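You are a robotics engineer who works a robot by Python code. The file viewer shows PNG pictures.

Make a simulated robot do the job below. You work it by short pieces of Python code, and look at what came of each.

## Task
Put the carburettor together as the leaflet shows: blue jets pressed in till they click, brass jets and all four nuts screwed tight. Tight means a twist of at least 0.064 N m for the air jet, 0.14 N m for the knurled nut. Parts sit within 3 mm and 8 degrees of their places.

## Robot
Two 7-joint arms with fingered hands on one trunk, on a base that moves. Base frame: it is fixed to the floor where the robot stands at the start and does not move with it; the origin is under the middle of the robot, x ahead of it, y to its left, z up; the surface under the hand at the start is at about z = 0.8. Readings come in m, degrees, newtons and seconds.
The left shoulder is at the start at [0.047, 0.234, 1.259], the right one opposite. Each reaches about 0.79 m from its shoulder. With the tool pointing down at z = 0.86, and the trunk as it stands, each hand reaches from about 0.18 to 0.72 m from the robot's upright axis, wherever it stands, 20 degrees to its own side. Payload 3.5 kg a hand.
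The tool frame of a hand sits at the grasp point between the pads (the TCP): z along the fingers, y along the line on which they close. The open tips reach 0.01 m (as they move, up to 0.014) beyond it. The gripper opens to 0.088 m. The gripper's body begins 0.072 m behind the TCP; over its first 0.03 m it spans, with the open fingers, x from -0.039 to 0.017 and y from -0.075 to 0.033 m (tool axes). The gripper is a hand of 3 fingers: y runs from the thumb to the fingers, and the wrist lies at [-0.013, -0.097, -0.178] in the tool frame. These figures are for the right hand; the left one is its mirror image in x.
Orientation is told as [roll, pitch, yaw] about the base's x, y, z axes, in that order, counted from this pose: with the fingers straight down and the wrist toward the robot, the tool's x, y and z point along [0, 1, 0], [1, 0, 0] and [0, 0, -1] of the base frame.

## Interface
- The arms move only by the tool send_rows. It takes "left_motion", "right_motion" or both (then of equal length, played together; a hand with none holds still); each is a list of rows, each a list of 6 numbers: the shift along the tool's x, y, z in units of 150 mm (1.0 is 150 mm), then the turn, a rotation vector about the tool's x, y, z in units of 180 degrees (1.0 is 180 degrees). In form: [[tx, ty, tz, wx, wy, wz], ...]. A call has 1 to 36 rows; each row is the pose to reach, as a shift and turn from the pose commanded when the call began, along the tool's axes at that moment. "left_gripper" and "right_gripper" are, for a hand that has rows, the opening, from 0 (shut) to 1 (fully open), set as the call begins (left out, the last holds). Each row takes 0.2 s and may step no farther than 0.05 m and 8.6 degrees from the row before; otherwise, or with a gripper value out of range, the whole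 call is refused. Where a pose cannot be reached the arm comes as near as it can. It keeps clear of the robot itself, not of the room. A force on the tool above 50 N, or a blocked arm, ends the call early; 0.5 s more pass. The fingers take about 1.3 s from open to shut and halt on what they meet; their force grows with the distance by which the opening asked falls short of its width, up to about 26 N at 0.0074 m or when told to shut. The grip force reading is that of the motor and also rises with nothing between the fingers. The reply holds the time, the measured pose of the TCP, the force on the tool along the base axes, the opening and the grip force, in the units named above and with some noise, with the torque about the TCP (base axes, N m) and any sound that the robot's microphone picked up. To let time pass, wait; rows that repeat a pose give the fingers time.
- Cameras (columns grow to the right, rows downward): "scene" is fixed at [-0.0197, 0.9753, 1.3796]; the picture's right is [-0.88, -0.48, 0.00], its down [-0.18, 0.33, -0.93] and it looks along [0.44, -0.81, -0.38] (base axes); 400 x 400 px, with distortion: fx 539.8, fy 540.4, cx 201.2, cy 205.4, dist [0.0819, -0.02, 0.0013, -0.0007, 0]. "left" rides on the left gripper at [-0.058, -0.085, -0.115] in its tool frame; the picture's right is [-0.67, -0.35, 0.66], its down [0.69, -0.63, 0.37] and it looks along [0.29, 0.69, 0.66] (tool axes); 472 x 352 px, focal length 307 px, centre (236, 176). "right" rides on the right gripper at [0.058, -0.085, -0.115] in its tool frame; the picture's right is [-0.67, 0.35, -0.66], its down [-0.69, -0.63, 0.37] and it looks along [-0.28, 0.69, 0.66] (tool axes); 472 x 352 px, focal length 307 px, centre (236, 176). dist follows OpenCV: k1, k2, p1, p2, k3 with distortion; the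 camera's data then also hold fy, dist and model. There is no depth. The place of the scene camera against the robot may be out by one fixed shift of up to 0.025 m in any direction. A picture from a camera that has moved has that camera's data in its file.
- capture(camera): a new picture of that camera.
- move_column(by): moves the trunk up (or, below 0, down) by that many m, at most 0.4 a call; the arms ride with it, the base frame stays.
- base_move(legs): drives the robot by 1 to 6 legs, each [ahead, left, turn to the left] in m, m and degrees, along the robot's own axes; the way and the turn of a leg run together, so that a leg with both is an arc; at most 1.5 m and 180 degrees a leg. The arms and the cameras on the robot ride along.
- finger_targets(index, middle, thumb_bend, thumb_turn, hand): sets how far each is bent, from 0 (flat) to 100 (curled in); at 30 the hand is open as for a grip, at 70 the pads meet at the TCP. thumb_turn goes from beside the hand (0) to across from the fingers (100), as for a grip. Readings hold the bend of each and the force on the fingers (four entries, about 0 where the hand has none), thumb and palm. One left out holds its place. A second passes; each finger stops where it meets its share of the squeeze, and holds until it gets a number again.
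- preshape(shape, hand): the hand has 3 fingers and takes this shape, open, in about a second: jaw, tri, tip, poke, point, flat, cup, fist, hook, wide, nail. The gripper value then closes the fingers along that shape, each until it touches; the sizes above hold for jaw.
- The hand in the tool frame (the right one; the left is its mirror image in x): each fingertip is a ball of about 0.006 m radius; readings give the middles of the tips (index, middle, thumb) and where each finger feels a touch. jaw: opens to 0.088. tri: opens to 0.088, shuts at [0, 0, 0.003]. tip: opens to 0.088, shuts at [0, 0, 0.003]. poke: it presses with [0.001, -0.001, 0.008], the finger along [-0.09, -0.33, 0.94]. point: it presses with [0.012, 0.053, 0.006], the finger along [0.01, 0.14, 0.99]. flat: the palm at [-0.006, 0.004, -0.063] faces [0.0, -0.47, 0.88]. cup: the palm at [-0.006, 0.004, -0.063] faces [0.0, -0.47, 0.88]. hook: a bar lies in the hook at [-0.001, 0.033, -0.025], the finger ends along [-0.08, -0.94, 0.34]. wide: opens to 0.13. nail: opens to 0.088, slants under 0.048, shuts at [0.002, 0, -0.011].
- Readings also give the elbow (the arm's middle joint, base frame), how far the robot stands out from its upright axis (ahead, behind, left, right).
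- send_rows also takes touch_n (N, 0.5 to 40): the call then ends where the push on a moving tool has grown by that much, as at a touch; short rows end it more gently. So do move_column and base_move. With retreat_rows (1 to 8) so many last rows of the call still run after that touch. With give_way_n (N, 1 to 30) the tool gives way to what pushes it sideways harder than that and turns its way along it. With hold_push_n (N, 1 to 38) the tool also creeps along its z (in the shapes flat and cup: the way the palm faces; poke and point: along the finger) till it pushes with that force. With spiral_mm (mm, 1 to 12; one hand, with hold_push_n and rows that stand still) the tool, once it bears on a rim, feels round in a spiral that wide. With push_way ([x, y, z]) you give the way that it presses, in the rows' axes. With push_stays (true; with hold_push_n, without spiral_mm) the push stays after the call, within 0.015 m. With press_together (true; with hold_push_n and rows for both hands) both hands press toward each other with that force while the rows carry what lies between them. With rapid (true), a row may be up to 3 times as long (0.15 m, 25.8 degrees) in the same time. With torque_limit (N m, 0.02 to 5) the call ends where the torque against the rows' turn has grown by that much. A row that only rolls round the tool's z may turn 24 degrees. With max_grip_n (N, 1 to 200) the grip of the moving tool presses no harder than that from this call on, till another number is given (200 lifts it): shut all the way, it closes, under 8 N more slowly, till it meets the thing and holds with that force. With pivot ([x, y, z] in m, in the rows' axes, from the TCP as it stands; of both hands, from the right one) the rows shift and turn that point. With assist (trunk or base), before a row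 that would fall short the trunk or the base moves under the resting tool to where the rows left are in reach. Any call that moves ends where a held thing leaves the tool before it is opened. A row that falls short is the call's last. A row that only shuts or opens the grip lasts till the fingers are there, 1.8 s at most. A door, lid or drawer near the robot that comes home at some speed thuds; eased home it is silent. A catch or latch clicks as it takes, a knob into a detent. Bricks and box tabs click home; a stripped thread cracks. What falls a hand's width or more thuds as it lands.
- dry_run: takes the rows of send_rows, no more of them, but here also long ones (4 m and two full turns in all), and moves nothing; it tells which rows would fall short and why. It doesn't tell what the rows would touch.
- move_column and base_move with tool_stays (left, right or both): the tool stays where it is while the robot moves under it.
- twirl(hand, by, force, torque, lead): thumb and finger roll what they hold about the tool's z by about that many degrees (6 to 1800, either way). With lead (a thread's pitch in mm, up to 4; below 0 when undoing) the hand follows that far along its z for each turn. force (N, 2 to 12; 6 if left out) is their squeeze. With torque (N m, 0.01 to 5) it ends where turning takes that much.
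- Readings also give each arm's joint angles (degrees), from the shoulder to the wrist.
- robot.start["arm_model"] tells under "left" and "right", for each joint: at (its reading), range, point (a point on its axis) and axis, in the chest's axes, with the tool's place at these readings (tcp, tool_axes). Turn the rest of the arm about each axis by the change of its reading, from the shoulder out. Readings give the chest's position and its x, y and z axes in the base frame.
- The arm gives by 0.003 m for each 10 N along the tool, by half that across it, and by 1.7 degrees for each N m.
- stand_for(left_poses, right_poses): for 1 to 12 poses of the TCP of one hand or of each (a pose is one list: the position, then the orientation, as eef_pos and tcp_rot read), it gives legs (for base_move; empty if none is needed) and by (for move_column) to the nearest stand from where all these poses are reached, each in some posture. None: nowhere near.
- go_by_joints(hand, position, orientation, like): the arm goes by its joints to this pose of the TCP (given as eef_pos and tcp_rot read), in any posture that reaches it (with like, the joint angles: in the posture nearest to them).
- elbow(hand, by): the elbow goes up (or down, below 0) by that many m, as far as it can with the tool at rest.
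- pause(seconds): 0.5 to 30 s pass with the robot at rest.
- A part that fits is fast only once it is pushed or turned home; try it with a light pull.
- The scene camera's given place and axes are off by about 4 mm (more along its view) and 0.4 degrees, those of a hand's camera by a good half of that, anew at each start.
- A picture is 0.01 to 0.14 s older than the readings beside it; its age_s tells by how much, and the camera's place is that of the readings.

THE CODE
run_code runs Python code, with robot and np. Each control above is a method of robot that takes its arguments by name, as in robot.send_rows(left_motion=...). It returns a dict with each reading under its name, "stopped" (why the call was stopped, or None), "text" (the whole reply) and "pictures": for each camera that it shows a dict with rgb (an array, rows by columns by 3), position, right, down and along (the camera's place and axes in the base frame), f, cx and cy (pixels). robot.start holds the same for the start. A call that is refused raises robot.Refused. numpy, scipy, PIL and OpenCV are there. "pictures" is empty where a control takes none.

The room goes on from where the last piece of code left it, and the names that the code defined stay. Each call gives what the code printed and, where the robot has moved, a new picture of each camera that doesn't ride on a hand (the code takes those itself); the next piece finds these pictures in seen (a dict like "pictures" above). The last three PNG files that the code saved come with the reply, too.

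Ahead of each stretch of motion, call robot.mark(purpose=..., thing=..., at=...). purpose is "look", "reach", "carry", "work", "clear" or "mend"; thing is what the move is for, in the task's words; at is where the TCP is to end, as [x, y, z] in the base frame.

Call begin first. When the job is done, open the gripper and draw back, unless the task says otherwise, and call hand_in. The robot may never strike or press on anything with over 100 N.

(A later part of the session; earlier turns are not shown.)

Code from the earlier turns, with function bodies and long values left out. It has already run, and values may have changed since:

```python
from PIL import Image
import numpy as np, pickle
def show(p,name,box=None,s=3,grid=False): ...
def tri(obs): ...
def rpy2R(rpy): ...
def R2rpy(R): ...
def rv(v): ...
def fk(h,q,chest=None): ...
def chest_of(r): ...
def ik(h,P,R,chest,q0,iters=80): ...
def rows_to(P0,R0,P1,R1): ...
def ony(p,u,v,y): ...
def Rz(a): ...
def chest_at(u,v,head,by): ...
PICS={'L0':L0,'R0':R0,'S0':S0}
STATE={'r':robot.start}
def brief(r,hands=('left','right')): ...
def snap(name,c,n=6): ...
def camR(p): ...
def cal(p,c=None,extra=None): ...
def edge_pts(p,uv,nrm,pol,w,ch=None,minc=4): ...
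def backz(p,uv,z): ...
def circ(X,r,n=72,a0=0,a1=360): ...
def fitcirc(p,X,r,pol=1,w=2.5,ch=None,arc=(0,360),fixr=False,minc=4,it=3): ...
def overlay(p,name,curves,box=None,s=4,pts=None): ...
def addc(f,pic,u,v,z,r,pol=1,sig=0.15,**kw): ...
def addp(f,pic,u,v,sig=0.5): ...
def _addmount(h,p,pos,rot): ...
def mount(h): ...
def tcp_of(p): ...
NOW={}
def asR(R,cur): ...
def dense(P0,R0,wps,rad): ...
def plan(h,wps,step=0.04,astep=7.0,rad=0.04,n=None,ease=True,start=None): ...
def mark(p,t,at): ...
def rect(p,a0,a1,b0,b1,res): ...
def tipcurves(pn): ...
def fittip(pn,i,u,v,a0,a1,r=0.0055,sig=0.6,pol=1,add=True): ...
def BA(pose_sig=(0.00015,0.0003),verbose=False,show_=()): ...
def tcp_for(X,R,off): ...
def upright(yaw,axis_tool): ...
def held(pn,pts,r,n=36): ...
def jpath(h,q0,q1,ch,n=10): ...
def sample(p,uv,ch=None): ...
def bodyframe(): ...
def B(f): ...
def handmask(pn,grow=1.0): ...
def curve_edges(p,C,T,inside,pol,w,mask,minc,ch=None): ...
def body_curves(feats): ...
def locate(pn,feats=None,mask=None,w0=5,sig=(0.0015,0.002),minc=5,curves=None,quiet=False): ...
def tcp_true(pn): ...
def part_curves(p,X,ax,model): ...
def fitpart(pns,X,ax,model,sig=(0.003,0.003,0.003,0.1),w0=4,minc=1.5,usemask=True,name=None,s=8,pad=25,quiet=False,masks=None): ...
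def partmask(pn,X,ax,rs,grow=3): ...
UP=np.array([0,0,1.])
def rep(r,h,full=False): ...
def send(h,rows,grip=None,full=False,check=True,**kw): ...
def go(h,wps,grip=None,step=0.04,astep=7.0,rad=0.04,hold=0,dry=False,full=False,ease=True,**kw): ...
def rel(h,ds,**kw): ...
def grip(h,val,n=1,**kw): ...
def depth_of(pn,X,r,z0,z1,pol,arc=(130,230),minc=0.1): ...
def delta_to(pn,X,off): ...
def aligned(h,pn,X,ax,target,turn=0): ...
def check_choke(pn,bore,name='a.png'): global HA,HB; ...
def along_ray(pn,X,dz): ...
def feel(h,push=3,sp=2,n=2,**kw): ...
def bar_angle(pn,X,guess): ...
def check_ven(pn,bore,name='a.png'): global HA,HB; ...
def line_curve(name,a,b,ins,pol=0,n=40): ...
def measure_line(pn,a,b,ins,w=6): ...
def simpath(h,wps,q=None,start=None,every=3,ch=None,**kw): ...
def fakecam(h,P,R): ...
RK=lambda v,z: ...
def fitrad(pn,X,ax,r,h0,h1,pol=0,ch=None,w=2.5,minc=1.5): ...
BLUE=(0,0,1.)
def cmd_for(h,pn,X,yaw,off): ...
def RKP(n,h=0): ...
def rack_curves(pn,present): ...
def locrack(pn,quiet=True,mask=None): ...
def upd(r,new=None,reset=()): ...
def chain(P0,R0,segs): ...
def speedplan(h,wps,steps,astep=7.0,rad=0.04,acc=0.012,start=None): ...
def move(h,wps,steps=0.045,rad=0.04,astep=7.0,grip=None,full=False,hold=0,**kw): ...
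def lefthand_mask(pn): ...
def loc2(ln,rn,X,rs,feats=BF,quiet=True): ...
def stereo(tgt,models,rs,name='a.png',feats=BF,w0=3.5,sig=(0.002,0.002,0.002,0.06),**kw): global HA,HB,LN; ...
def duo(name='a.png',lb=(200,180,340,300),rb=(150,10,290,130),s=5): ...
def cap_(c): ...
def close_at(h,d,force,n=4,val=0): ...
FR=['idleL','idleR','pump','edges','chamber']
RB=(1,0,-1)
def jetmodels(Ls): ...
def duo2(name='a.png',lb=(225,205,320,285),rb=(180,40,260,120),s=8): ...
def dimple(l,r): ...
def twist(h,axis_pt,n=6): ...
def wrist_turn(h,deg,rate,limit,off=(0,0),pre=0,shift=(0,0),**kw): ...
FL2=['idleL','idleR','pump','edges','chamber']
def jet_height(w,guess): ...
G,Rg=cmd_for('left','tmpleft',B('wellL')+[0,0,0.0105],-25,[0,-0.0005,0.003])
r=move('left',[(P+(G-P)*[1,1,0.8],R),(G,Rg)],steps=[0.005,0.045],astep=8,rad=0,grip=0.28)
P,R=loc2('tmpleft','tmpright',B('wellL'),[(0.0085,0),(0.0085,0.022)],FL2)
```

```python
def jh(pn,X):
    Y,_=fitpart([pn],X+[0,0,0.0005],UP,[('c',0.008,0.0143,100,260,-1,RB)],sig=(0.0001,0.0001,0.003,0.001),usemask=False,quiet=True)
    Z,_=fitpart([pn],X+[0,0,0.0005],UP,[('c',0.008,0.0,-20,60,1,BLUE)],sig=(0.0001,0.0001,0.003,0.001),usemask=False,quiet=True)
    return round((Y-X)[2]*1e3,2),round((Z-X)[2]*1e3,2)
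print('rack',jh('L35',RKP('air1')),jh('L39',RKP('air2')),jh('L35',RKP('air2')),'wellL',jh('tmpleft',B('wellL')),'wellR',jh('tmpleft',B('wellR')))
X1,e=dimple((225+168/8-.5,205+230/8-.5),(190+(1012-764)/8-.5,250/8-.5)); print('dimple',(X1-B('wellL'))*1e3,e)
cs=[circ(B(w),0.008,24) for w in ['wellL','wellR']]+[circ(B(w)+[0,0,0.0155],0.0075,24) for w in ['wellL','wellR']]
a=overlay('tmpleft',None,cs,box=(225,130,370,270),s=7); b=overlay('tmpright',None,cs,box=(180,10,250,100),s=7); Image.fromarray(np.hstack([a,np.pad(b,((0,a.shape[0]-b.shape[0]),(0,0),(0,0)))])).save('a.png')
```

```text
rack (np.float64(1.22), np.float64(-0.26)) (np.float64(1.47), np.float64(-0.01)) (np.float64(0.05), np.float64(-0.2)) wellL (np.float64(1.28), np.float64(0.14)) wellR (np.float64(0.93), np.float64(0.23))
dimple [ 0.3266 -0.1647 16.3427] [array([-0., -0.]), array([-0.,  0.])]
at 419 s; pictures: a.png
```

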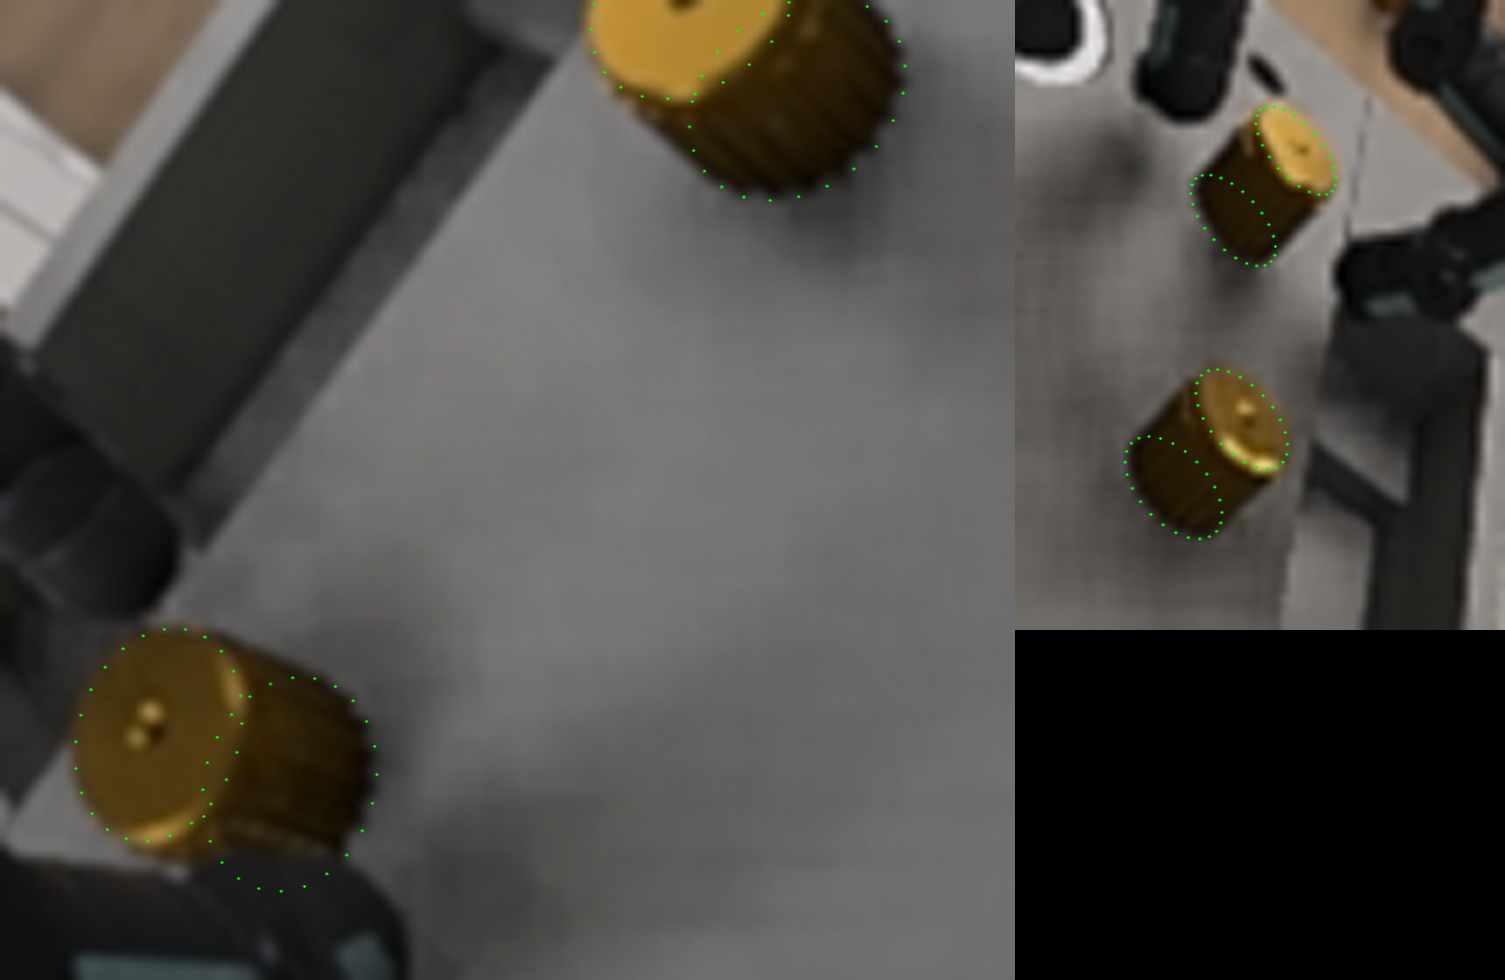

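```python
mark('work','brass air jet',NOW['left'][0])
r=upd(robot.twirl(hand='left',by=600,force=8,torque=0.105,lead=0.1),reset=['left']); rep(r,'left',True)
duo2(rb=(190,0,270,80))
P,R=loc2('tmpleft','tmpright',B('wellL'),[(0.0085,0),(0.0085,0.022)],FL2); print('jet in tool',R.T@(B('wellL')-P)*1e3, jh('tmpleft',B('wellL')))
```

```text
t 479.1 stop the grip shut on nothing | left cmd [ 0.6027 -0.1486  0.9107] rpy [  0.6   1.  170. ] meas-cmd [0. 0. 0.] F [-2.2, 0.1, 2.4] M [0.04, 0.02, 0.03] open 0.0279 gf 5.0 ff [3.5, 0.1, 0.0, 0.0, 1.2, 0.0]
   q [  86.   30.  -70.   68.  164. -136.  -69.] elbow [0.5468, 0.0707, 1.1079] tips [[0.0002, 0.0199, 0.0027], [0.0062, -0.0034, -0.0438], [-0.0009, -0.0154, 0.0019]] bend [58.0, 97.0, 59.0, 100.0]
   > left_mean force: [-3.02, 0.08, 3.01]
   > left_touch: [[-0.0011, 0.0211, 0.0094], -, [0.001, -0.0112, 0.0021]]
   > fingers rolled: 374.0
   > strokes: 7
   > stopped: the grip shut on nothing
true-cmd [-0.9 -1.8 -0.9] [  0.49   1.09 170.03]
jet in tool [ 6.5246 -4.5407 10.6571] (np.float64(1.65), np.float64(-0.06))
at 480 s; pictures: scene, a.png
```

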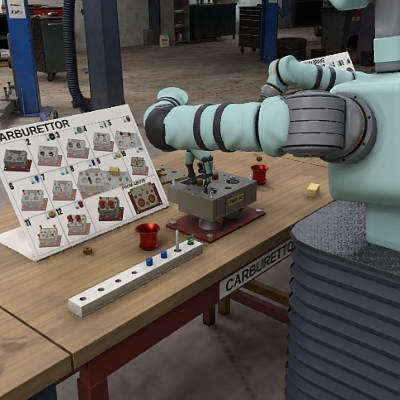

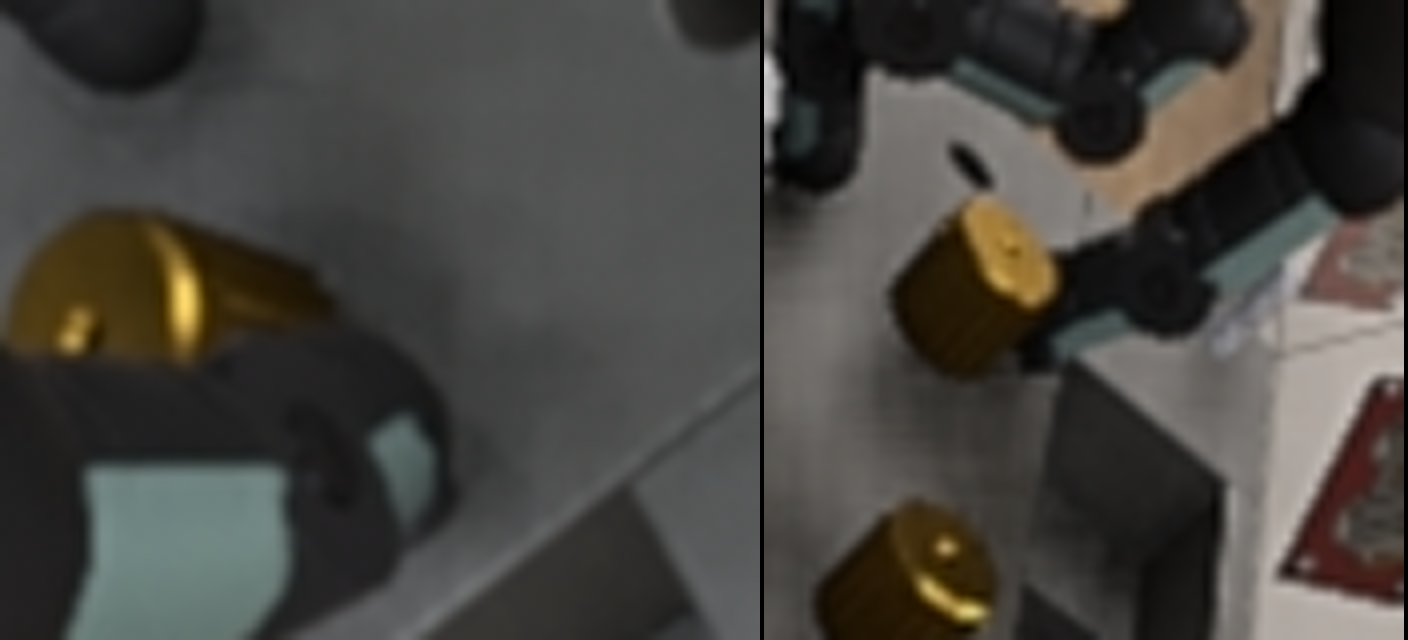

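```python
P,R=NOW['left']; G=tcp_for(B('wellR')+[0,0,0.0105],-25,[0,-0.0005,0.003])
mark('mend','brass air jet',G)
rows=speedplan('left',[(P+[0,0,0.022],R),((P+G)/2+[0,0,0.027],-110),(G+[0,0,0.022],-25),(G,-25)],[0.012,0.048,0.048,0.012],astep=7,rad=[0.004,0.02,0.004]); print(len(rows))
r=send('left',rows,0.36,True)
duo2()
P,R=loc2('tmpleft','tmpright',B('wellR'),[(0.0085,0),(0.0085,0.022)],FR); print('jet in tool',R.T@(B('wellR')-P)*1e3, jh('tmpleft',B('wellR')))
```

```text
27
Traceback (most recent call last):
  File "code98", line 5, in <module>
    r=send('left',rows,0.36,True)
  File "code30", line 33, in send
    if 'every row is in reach' not in t: raise RuntimeError(t)
                                         ^^^^^^^^^^^^^^^^^^^^^
RuntimeError: left hand would fall short: row 1, 2, 3 (row 1: joint 5 at its end (1 is at the shoulder); short by 0.007 m and 0.0 degrees; another posture of the arm reaches the last pose; with assist the robot looks for a place from which the rows are in reach)
left fingertips at the last pose, as now bent (base frame): [[0.61, -0.228, 0.908], [0.592, -0.212, 0.955], [0.577, -0.214, 0.909]]
at 481 s; pictures: scene
```

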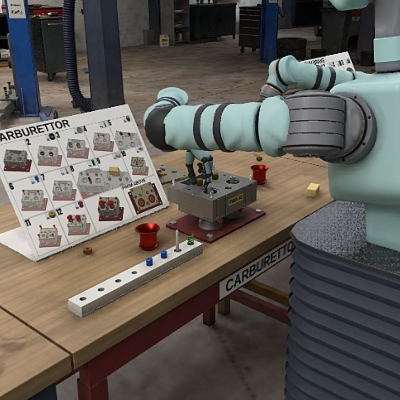

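```python
import inspect
P,R=NOW['left']; print(P,R2rpy(R))
T=tcp_for(B('wellR')+[0,0,0.0105],-25,[0,-0.0005,0.003]); print(T)
for y1 in (-175,-165,-155):
    wps=[(P+[0,0,0.022],y1),((P+T)/2+[0,0,0.03],-100),(T+[0,0,0.028],-25),(T+[0,0,0.012],-25)]
    rows=speedplan('left',wps,[0.012,0.04,0.04,0.012],7.5,0.015)
    print(y1,len(rows)); 
    try: print(robot.dry_run(left_motion=rows)['text'][:500])
    except Exception as e: print(e)
```

```text
[ 0.6027 -0.1486  0.9107] [  0.5891   1.0364 170.0268]
[ 0.5929 -0.2186  0.9128]
-175 31
every row is in reach
left fingertips at the last pose, as now bent (base frame): [[0.61, -0.228, 0.92], [0.592, -0.212, 0.967], [0.577, -0.214, 0.921]]
-165 34
every row is in reach
left fingertips at the last pose, as now bent (base frame): [[0.61, -0.228, 0.92], [0.592, -0.212, 0.967], [0.577, -0.214, 0.921]]
-155 37
the rows must be a list of 1 to 36 entries
at 483 s; pictures: scene
```

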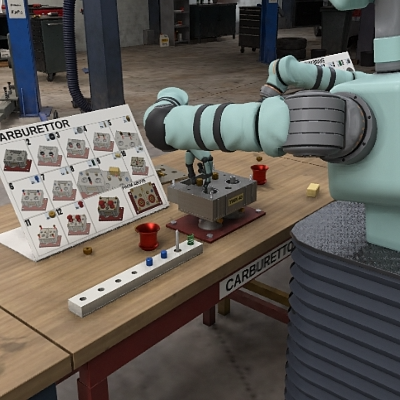

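```python
mark('reach','right brass air jet',T)
wps=[(P+[0,0,0.022],-175),((P+T)/2+[0,0,0.03],-100),(T+[0,0,0.028],-25),(T+[0,0,0.010],-25)]
r=move('left',wps,[0.012,0.04,0.04,0.012],rad=0.015,astep=7.5,grip=0.36,full=True)
snap('L50','left'); snap('R50','right')
show(PICS['L50'],'a.png',s=2); show(PICS['R50'],'b.png',s=2)
```

```text
t 489.8 stop None | left cmd [ 0.5928 -0.2188  0.9226] rpy [  0.1   0.  -25. ] meas-cmd [-0.4 -0.9 -0.9] F [0.6, -0.8, 0.0] M [-0.01, -0.01, 0.0] open 0.0306 gf 0.1 ff [0.0, 0.1, 0.1, 0.1, 0.0, 0.0]
   q [ 88.  40. -78. 114.  76. -95. 113.] elbow [0.5469, 0.1157, 1.1306] tips [[-0.0002, 0.0229, 0.0028], [0.0071, -0.0038, -0.0397], [0.0005, -0.0219, 0.0029]] bend [55.0, 93.0, 57.0, 100.0]
at 490 s; pictures: scene, a.png, b.png
```

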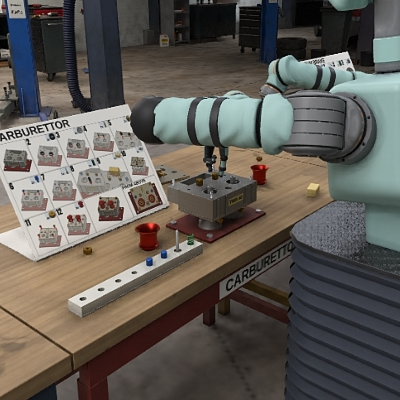

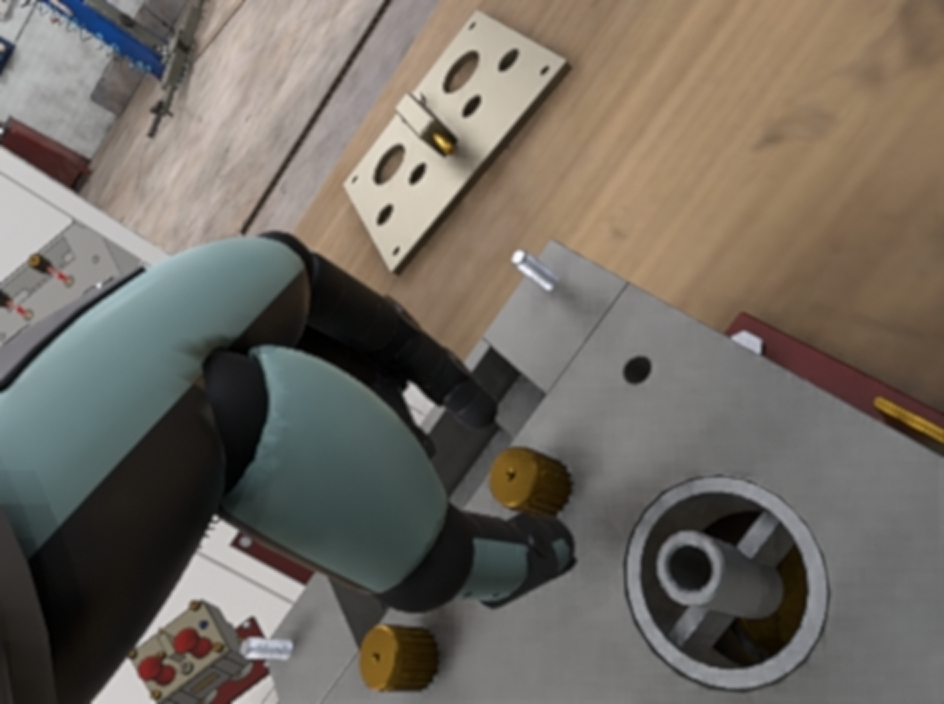

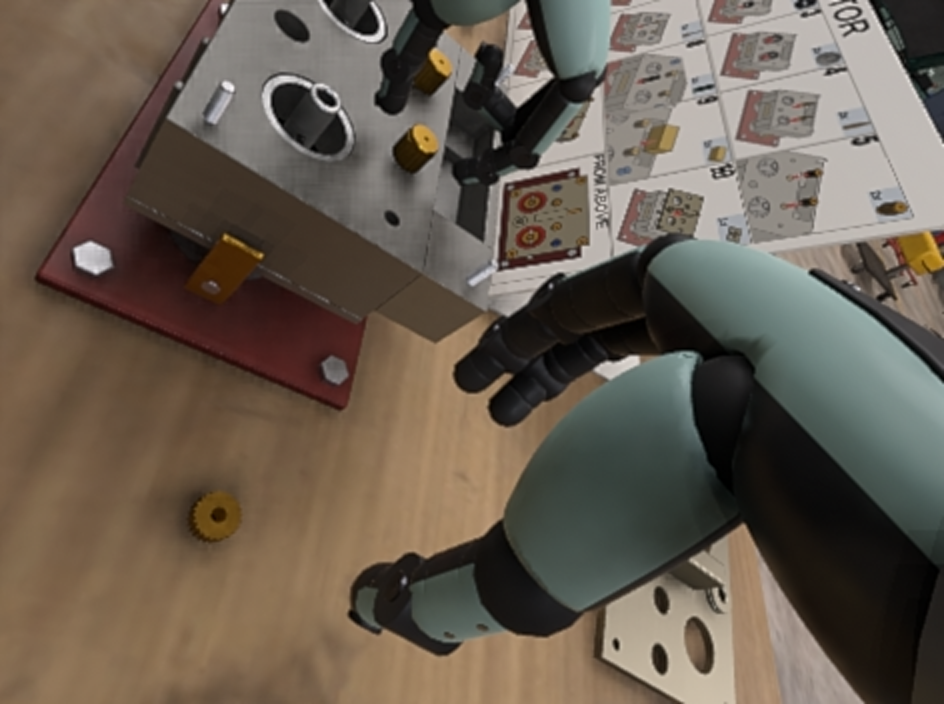

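```python
locate('L50',feats=['idleR','edges','chamber'],mask=partmask('L50',B('wellR'),UP,[(0.008,0),(0.008,0.016)],5))
Pc,Rc=cmd_for('left','L50',B('wellR')+[0,0,0.0105],-25,[0,-0.0005,0.003])
print(Pc-NOW['left'][0],R2rpy(Rc), Pc-T)
print(jh('L50',B('wellR')))
X,ax=fitpart(['L50'],B('wellR'),UP,[('c',0.008,0.0158,0,360,-1,RB)],sig=(0.002,0.002,0.0002,0.001),usemask=False,name='a.png'); print((X-B('wellR'))*1e3)
overlay('L50','b.png',[c[1] for c in body_curves(['idleR','edges','chamber'])],s=2);
```

```text
L50 cam adj mm [-0.86 -0.09 -0.27] deg [-0.01  0.04  0.18] {'idleR': (30, 0.12), 'right': (32, 0.41), 'far': (8, 0.07), 'chn': (9, 0.12), 'chf': (5, 0.12), 'chL': (8, 0.07), 'chR': (12, 0.07)}
[ 0.0009  0.0008 -0.009 ] [ -0.2006   0.063  -25.1739] [0.0008 0.0005 0.0008]
(np.float64(1.09), np.float64(0.12))
part [ 0.5922 -0.2185  0.8993] tilt [ 0. -0.] sd [0.21 0.08 0.2 ] [0.06 0.06] [(31, 0.21)]
[-0.2353 -0.0931 -0.0401]
at 490 s; pictures: a.png, b.png
```

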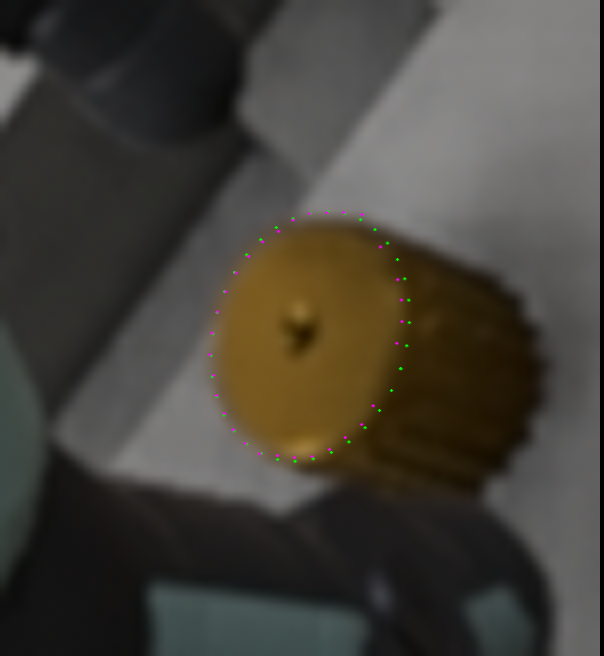

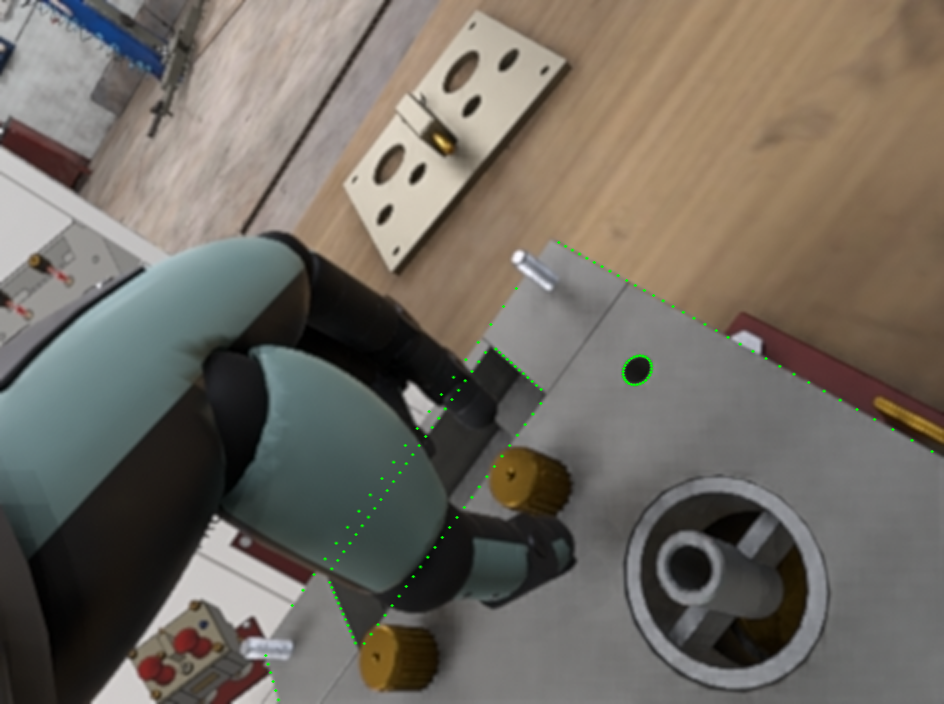

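```python
Pc2=NOW['left'][0]+np.array([0.0006,0.0006,-0.0092])
r=move('left',[(Pc2,NOW['left'][1])],0.008,grip=0.28,full=True)
mark('work','right brass air jet',Pc2)
r=upd(robot.twirl(hand='left',by=600,force=8,torque=0.085,lead=0.1),reset=['left']); rep(r,'left',True)
snap('L51','left'); show(PICS['L51'],'a.png',s=2)
```

```text
t 490.5 stop None | left cmd [ 0.5935 -0.2184  0.9134] rpy [  0.1   0.  -24.9] meas-cmd [ 0.6 -0.7 -0.1] F [0.9, -0.7, 0.0] M [-0.05, 0.0, 0.0] open 0.0259 gf 0.0 ff [0.0, 0.0, 0.0, 0.1, 0.1, 0.0]
   q [ 87.  40. -78. 114.  74. -94. 113.] elbow [0.5463, 0.116, 1.1261] tips [[-0.0002, 0.0174, 0.0032], [0.0066, -0.0035, -0.04], [-0.0002, -0.0173, 0.0022]] bend [60.0, 93.0, 59.0, 100.0]
t 551.5 stop the grip shut on nothing | left cmd [ 0.6103 -0.2156  0.9081] rpy [  0.6  -0.2 -32.1] meas-cmd [0. 0. 0.] F [0.3, 1.1, 2.4] M [0.01, 0.03, -0.01] open 0.0 gf 19.4 ff [0.0, 0.0, 0.1, 0.0, 0.0, 0.1]
   q [ 90.  43. -82. 112.  71. -81. 101.] elbow [0.5463, 0.1308, 1.1444] tips [[-0.0025, -0.0033, 0.0013], [0.0063, -0.0022, -0.0493], [0.0046, -0.0012, -0.0013]] bend [72.0, 100.0, 69.0, 100.0]
   > left_mean force: [7.22, 0.96, 2.42]
   > fingers rolled: 413.0
   > strokes: 8
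   > stopped: the grip shut on nothing
at 552 s; pictures: scene, a.png
```

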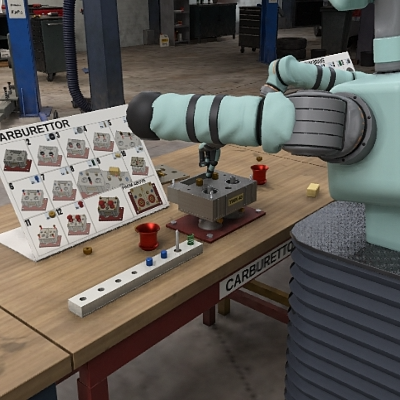

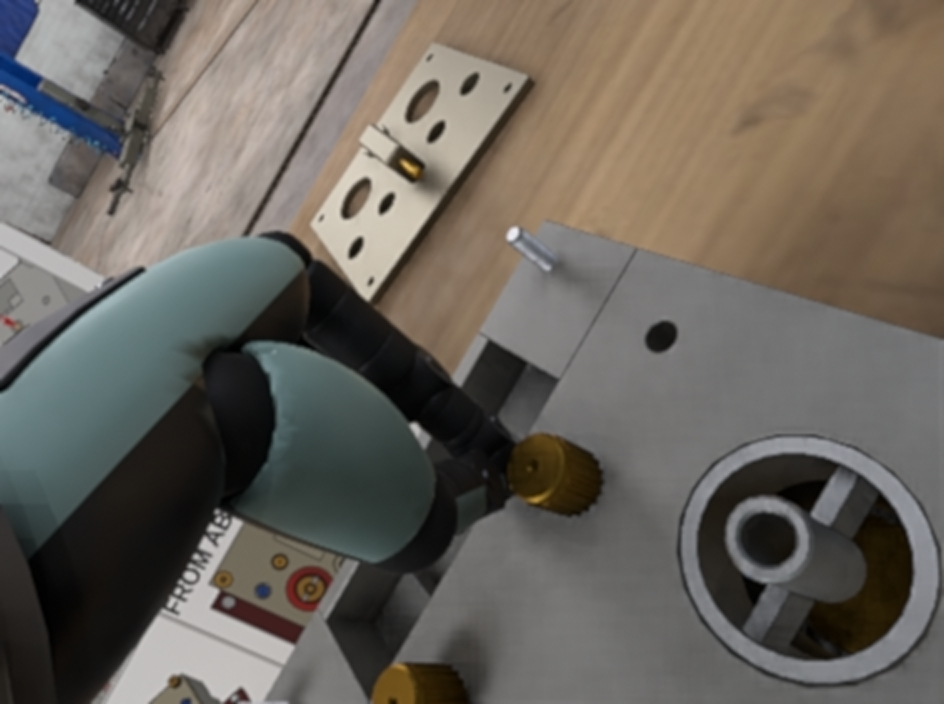

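```python
print(STATE['r']['text'])
c=robot.capture(camera='left'); print(list(c.keys())); print(c['text'][:800])
locate('L51',feats=['idleR','edges','chamber'],mask=partmask('L51',B('wellR'),UP,[(0.008,0),(0.008,0.016)],5))
X,ax=fitpart(['L51'],B('wellR'),UP,[('c',0.008,0.0158,0,360,-1,RB)],sig=(0.0002,0.0002,0.002,0.001),usemask=False,name='a.png'); print((X-B('wellR'))*1e3)
Pt,Rt=tcp_true('L51'); print(Pt,R2rpy(Rt),'jet in tool',Rt.T@(B('wellR')-Pt)*1e3)
```

```text
time: 551.5
left_eef_pos: [0.6099, -0.2149, 0.9082]
left_tcp_rot: [0.6, -0.2, -32.1]
left_contact_force: [0.3, 1.1, 2.4]
left_mean force: [7.22, 0.96, 2.42]
left_moment: [0.01, 0.03, -0.01]
left_opening: 0.0
left_gripper_force: 19.4
left_shape: tip
left_bend: [72.0, 100.0, 69.0, 100.0]
left_finger forces: [0.0, 0.0, 0.1, 0.0, 0.0, 0.1]
left_fingertips: [[-0.0025, -0.0033, 0.0013], [0.0063, -0.0022, -0.0493], [0.0046, -0.0012, -0.0013]]
left_joint angles: [89.9, 42.9, -82.4, 111.8, 71.1, -81.0, 101.0]
left_elbow: [0.5463, 0.1308, 1.1444]
right_eef_pos: [0.5562, -0.3893, 0.9634]
right_tcp_rot: [0.4, -0.2, 57.6]
right_contact_force: [-0.1, 0.0, -0.6]
right_mean force: [-0.09, -0.13, -0.05]
right_moment: [0.03, 0.03, 0.01]
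right_opening: 0.0549
right_gripper_force: 0.0
right_shape: jaw
right_bend: [45.0, 46.0, 45.0, 99.0]
right_finger forces: [0.0, 0.0, 0.1, 0.0, 0.1, 0.0]
right_fingertips: [[0.0057, 0.0325, 0.0037], [-0.0102, 0.0334, 0.0026], [-0.0002, -0.034, 0.0026]]
right_joint angles: [57.3, 66.2, -37.9, 111.3, 116.1, -78.9, 4.4]
right_elbow: [0.2817, -0.6402, 1.0856]
trunk travel left (down, up): [-0.218, 0.237]
robot x, y, heading: [0.1267, -0.1248, -11.4]
stands out: [0.532, 0.253, 0.394, 0.546]
chest position: [0.143, -0.1295, 1.1411]
chest axes: [[0.9682, -0.1989, -0.152], [0.2014, 0.9795, 0.0007], [0.1487, -0.0313, 0.9884]]
fingers rolled: 413.0
strokes: 8
stopped: the grip shut on nothing
['stopped', 'text', 'taken', 'pictures']
taken
L51 cam adj mm [-1.78  1.33  0.11] deg [ 0.04 -0.    0.05] {'idleR': (30, 0.17), 'right': (24, 0.87), 'far': (10, 0.1), 'chn': (7, 0.05), 'chf': (8, 0.28), 'chL': (12, 0.04), 'chR': (12, 0.1)}
part [ 0.5926 -0.2183  0.8994] tilt [ 0.01 -0.  ] sd [0.19 0.06 0.26] [0.06 0.06] [(33, 0.15)]
[0.0905 0.0176 0.0863]
[ 0.6089 -0.2147  0.9082] [  0.5734  -0.1097 -32.0418] jet in tool [-11.8917 -12.0269   8.6929]
at 552 s; pictures: a.png
```

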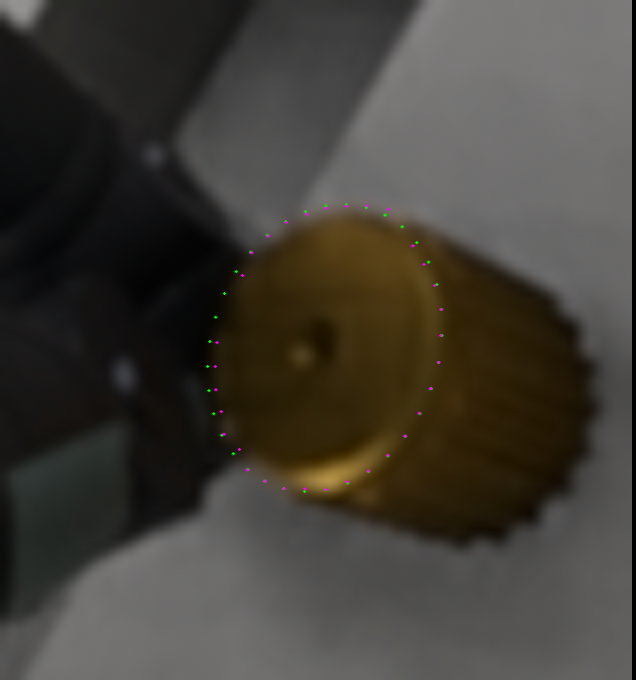

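```python
P,R=NOW['left']
T=tcp_for(B('wellR')+[0,0,0.0095],-15,[0,-0.0005,0.003])+(P-Pt)*0
mark('mend','right brass air jet',T)
r=move('left',[(P+[0,0,0.019],-30)],0.012)
P,R=NOW['left']
r=move('left',[(np.r_[T[:2],P[2]+0.002],-15),(T,-15)],[0.008,0.008],rad=0.006,grip=0.32,full=True)
snap('L52','left'); locate('L52',feats=['idleR','edges','chamber'],mask=partmask('L52',B('wellR'),UP,[(0.008,0),(0.008,0.016)],5))
Pt,Rt=tcp_true('L52'); print(Pt,R2rpy(Rt),'jet in tool',Rt.T@(B('wellR')-Pt)*1e3)
show(PICS['L52'],'a.png',s=2)
```

```text
t 552.6 stop None | left cmd [ 0.6102 -0.2156  0.9272] rpy [  0.   -0.1 -30. ] meas-cmd [-0.3 -0.2  0.1] F [0.6, 0.3, -1.1] M [-0.01, 0.0, 0.02] open 0.0 gf 9.4 ff [0.0, 0.0, 0.0, 0.0, 0.1, 0.0]
t 555.7 stop None | left cmd [ 0.5931 -0.2184  0.9118] rpy [ -0.    0.  -14.9] meas-cmd [ 0.8  0.6 -0.1] F [0.0, -0.2, -1.5] M [-0.02, -0.01, 0.01] open 0.0261 gf 0.0 ff [0.0, 0.0, 0.0, 0.1, 0.1, 0.0]
   q [ 95.  38. -86. 113.  78. -96. 128.] elbow [0.548, 0.0979, 1.1582] tips [[0.0001, 0.0197, 0.0038], [0.008, -0.0025, -0.0391], [0.0004, -0.0216, 0.0038]] bend [57.0, 93.0, 58.0, 100.0]
L52 cam adj mm [-1.92  0.12  0.17] deg [-0.07  0.01  0.21] {'idleR': (30, 0.07), 'left': (11, 0.17), 'right': (29, 0.36), 'far': (6, 0.16), 'chn': (5, 0.23), 'chf': (6, 0.07), 'chR': (12, 0.08)}
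[ 0.5925 -0.2175  0.9124] [ -0.1201   0.1842 -14.6111] jet in tool [-0.8727  0.1973 13.0576]
at 556 s; pictures: scene, a.png
```

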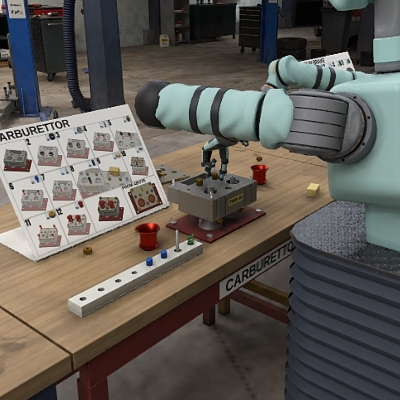

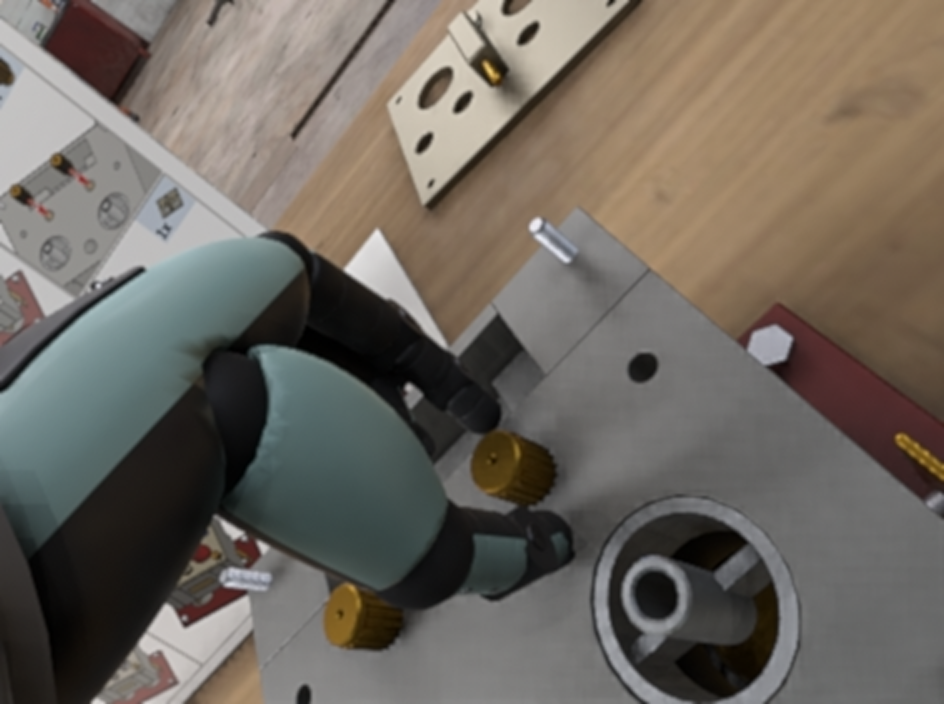

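```python
P,R=NOW['left']
r=close_at('left',R@[-0.0007,0.0003,0],7,n=5)
mark('work','right brass air jet',NOW['left'][0])
def step_turn(h,deg,off=(0,0),shift=(0,0,0),**kw):
    c=np.array([off[0],off[1],0.]); t=c-Rz(deg)@c+np.array(shift)
    row=[float(x) for x in [t[0]/0.15,t[1]/0.15,t[2]/0.15,0,0,deg/180]]
    r=robot.send_rows(**{h+'_motion':[row]},**kw); P,R=NOW[h]; NOW[h]=(P+R@t,R@Rz(deg)); STATE['r']=r; return r
LOG=[]
def logline(h,a,off):
    r=STATE['r']; R=NOW[h][1]; F=np.array(r[h+'_contact_force']); M=np.array(r[h+'_moment']); tp=np.array(r[h+'_fingertips'])*1e3
    tw=(M-np.cross(R@np.r_[off,0],F))[2]; Ft=R.T@F
    lag=np.degrees(np.arctan2(tp[0,0]-tp[2,0],tp[0,1]-tp[2,1]))
    LOG.append((a,tw,lag,*Ft,*tp[0],*tp[2]))
    print(f"{a:5.0f} t {r['time']} tw {tw:6.3f} lag {lag:5.1f} Ftool {np.round(Ft,1)} idx {np.round(tp[0],1)} th {np.round(tp[2],1)} gf {r[h+'_gripper_force']} ff {r[h+'_finger forces']} {r['stopped']}")
    return tw,lag,Ft
off=(0,-0.0003); a=0; logline('left',a,off)
for i in range(8):
    step_turn('left',4,off); a+=4; tw,lag,Ft=logline('left',a,off)
    if abs(lag)>28 or np.linalg.norm(Ft)>7 or (len(LOG)>2 and np.mean([l[1] for l in LOG[-2:]])>0.09): break
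```

```text
t 557.7 stop None | left cmd [ 0.5932 -0.2191  0.9118] rpy [ -0.    0.  -14.9] meas-cmd [-0.1 -1.  -1.4] F [-0.9, -0.4, -0.9] M [0.02, -0.01, 0.0] open 0.008 gf 6.8 ff [7.9, 0.0, 0.0, 0.0, 8.1, 0.1]
   q [ 95.  38. -86. 112.  78. -96. 128.] elbow [0.5491, 0.0957, 1.1574] tips [[0.0001, 0.0102, 0.0038], [0.0069, -0.0021, -0.0468], [0.0002, -0.0123, 0.0032]] bend [65.0, 99.0, 65.0, 100.0]
   > left_mean force: [-0.74, -0.29, -0.08]
   > left_touch: [[0.0003, 0.0074, 0.0042], -, [0.0009, -0.0092, 0.0033]]
    0 t 557.7 tw -0.000 lag  -0.3 Ftool [-0.6 -0.8  0.9] idx [ 0.1 10.2  3.8] th [  0.2 -12.3   3.2] gf 6.8 ff [7.9, 0.0, 0.0, 0.0, 8.1, 0.1] None
    4 t 558.4 tw  0.010 lag   1.0 Ftool [ 0.6 -1.4 -0.8] idx [-1.   9.5  3.5] th [ -1.4 -13.4   3.2] gf 7.1 ff [6.3, 0.0, 0.0, 0.0, 7.6, 0.0] None
    8 t 559.5 tw  0.010 lag  -1.3 Ftool [ 1.1  1.8 -0.7] idx [-1.5 10.2  4.4] th [ -1.  -11.9   3.1] gf 6.6 ff [8.7, 0.0, 0.0, 0.0, 6.5, 0.0] None
   12 t 560.0 tw  0.010 lag   6.7 Ftool [ 1.2  1.6 -1.5] idx [ 0.4 10.4  4.2] th [ -2.2 -11.8   2.9] gf 7.5 ff [9.6, 0.0, 0.0, 0.0, 6.3, 0.0] None
   16 t 560.6 tw  0.060 lag   5.3 Ftool [ 0.3  2.1 -1.9] idx [ 0.4 10.4  4.2] th [ -1.6 -11.    2.4] gf 7.1 ff [9.8, 0.1, 0.1, 0.0, 6.3, 0.1] None
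   20 t 561.2 tw  0.050 lag   4.7 Ftool [ 1.4  2.5 -0.1] idx [ 0.4 10.4  4.2] th [ -1.4 -11.3   3. ] gf 7.2 ff [8.3, 0.0, 0.0, 0.0, 6.0, 0.0] None
   24 t 561.8 tw  0.091 lag   6.9 Ftool [ 2.1  3.8 -2.2] idx [ 0.4 10.4  4.2] th [ -2.1 -10.3   3.4] gf 7.4 ff [11.2, 0.0, 0.0, 0.0, 6.3, 0.0] None
   28 t 562.4 tw  0.060 lag   6.1 Ftool [-0.5  2.7 -0.2] idx [ 0.4 10.4  4.2] th [ -2.  -12.    1.9] gf 7.2 ff [8.7, 0.0, 0.0, 0.0, 6.7, 0.0] None
   32 t 563.1 tw  0.069 lag   6.1 Ftool [-2.6  3.8 -0.3] idx [ 0.4 10.4  4.2] th [ -2.  -12.    1.9] gf 6.7 ff [7.8, 0.1, 0.0, 0.1, 6.5, 0.1] None
at 563 s; pictures: scene
```

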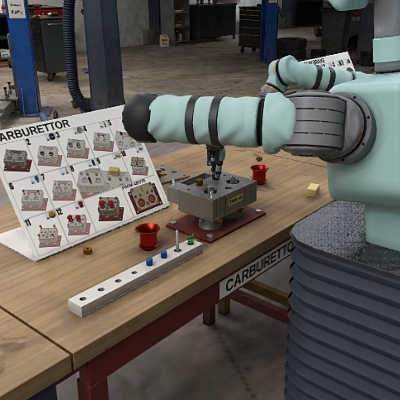

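```python
snap('L53','left')
r=step_turn('left',3,off,shift=(0,0.0005,0),left_gripper=0.0,max_grip_n=9.5); a+=3; logline('left',a,off)
for i in range(8):
    step_turn('left',3,off); a+=3; tw,lag,Ft=logline('left',a,off)
    if abs(lag)>24 or np.linalg.norm(Ft)>8 or (i>=2 and np.mean([l[1] for l in LOG[-3:]])>0.088): break
print(STATE['r']['left_touch'])
snap('L54','left')
ims=[show(PICS[n],None,(215,195,305,285),6) for n in ('L52','L53','L54')]
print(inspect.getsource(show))
```

```text
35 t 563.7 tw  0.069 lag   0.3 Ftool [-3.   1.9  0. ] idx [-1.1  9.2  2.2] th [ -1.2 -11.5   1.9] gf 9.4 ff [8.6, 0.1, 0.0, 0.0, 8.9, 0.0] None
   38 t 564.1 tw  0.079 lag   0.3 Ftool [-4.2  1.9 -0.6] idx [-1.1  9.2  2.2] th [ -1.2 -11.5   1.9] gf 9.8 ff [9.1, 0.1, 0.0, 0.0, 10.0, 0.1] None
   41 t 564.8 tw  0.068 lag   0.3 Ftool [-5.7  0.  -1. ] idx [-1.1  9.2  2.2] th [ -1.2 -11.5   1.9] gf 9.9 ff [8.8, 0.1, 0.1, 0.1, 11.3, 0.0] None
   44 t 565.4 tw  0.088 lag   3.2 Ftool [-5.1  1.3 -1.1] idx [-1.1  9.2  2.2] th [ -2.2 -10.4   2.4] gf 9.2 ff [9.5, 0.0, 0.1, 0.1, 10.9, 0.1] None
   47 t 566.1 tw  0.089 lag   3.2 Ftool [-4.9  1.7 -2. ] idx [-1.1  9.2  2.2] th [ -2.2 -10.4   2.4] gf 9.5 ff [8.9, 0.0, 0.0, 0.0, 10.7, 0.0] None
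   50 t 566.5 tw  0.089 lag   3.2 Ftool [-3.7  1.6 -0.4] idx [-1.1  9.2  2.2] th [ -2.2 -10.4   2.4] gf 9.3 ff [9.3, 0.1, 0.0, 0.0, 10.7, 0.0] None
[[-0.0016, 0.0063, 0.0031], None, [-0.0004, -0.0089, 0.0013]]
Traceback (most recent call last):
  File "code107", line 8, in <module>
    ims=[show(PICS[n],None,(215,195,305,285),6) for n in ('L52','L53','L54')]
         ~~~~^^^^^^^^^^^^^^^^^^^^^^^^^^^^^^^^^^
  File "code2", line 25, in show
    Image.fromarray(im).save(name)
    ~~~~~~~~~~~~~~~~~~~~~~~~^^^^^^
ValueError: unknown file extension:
at 567 s; pictures: scene
```

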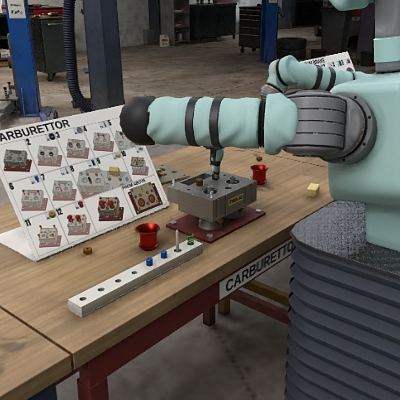

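```python
upd(STATE['r'],reset=['left'])
P,R=NOW['left']
T=tcp_for(B('wellL')+[0,0,0.0095],-20,[0,-0.001,0.003])
mark('mend','left brass air jet',T)
r=grip('left',0.32,2)
r=move('left',[(P+[0,0,0.021],R),(T+[0,0,0.021],-20),(T,-20)],[0.012,0.025,0.009],rad=0.008,full=True)
snap('L55','left'); locate('L55',feats=['idleR','idleL','pump','edges','chamber'],mask=partmask('L55',B('wellL'),UP,[(0.008,0),(0.008,0.016)],5)|partmask('L55',B('wellR'),UP,[(0.008,0),(0.008,0.016)],5))
Pt,Rt=tcp_true('L55'); print(Pt,R2rpy(Rt),'jet in tool',Rt.T@(B('wellL')-Pt)*1e3)
show(PICS['L55'],'a.png',s=2)
```

```text
t 568.5 stop None | left cmd [ 0.5907 -0.2204  0.9115] rpy [ -0.3   0.1 -64.5] meas-cmd [ 0.   1.  -0.5] F [0.4, 0.3, 0.1] M [-0.03, -0.01, -0.01] open 0.0294 gf 0.1 ff [0.0, 0.0, 0.1, 0.0, 0.0, 0.0]
   q [ 87.  48. -80. 110.  79. -57.  53.] elbow [0.5409, 0.157, 1.1369] tips [[0.0, 0.0209, 0.0024], [0.007, -0.0028, -0.0398], [-0.0003, -0.0212, 0.0028]] bend [56.0, 93.0, 57.0, 100.0]
   > left_mean force: [-0.2, -0.72, 0.55]
t 572.0 stop None | left cmd [ 0.607  -0.1578  0.9119] rpy [  0.1  -0.1 -20.1] meas-cmd [2.4 0.8 0.1] F [0.2, -0.3, -0.4] M [-0.04, 0.04, 0.01] open 0.0294 gf 0.1 ff [0.1, 0.0, 0.0, 0.1, 0.0, 0.0]
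   q [ 90.  51. -85. 120.  72. -88. 116.] elbow [0.5378, 0.1676, 1.1573] tips [[0.0, 0.0209, 0.0024], [0.007, -0.0028, -0.0398], [-0.0003, -0.0212, 0.0028]] bend [56.0, 93.0, 57.0, 100.0]
L55 cam adj mm [-2.41  0.17  0.27] deg [0.   0.04 0.07] {'idleR': (30, 0.16), 'idleL': (7, 0.06), 'pump': (30, 0.19), 'left': (5, 0.06), 'right': (16, 0.12), 'far': (14, 0.07), 'chn': (16, 0.03), 'chf': (21, 0.2), 'chL': (11, 0.07), 'chR': (12, 0.1)}
[ 0.6077 -0.1573  0.9128] [  0.2623  -0.2604 -20.2393] jet in tool [-1.3006 -2.0781 13.4915]
at 572 s; pictures: scene, a.png
```

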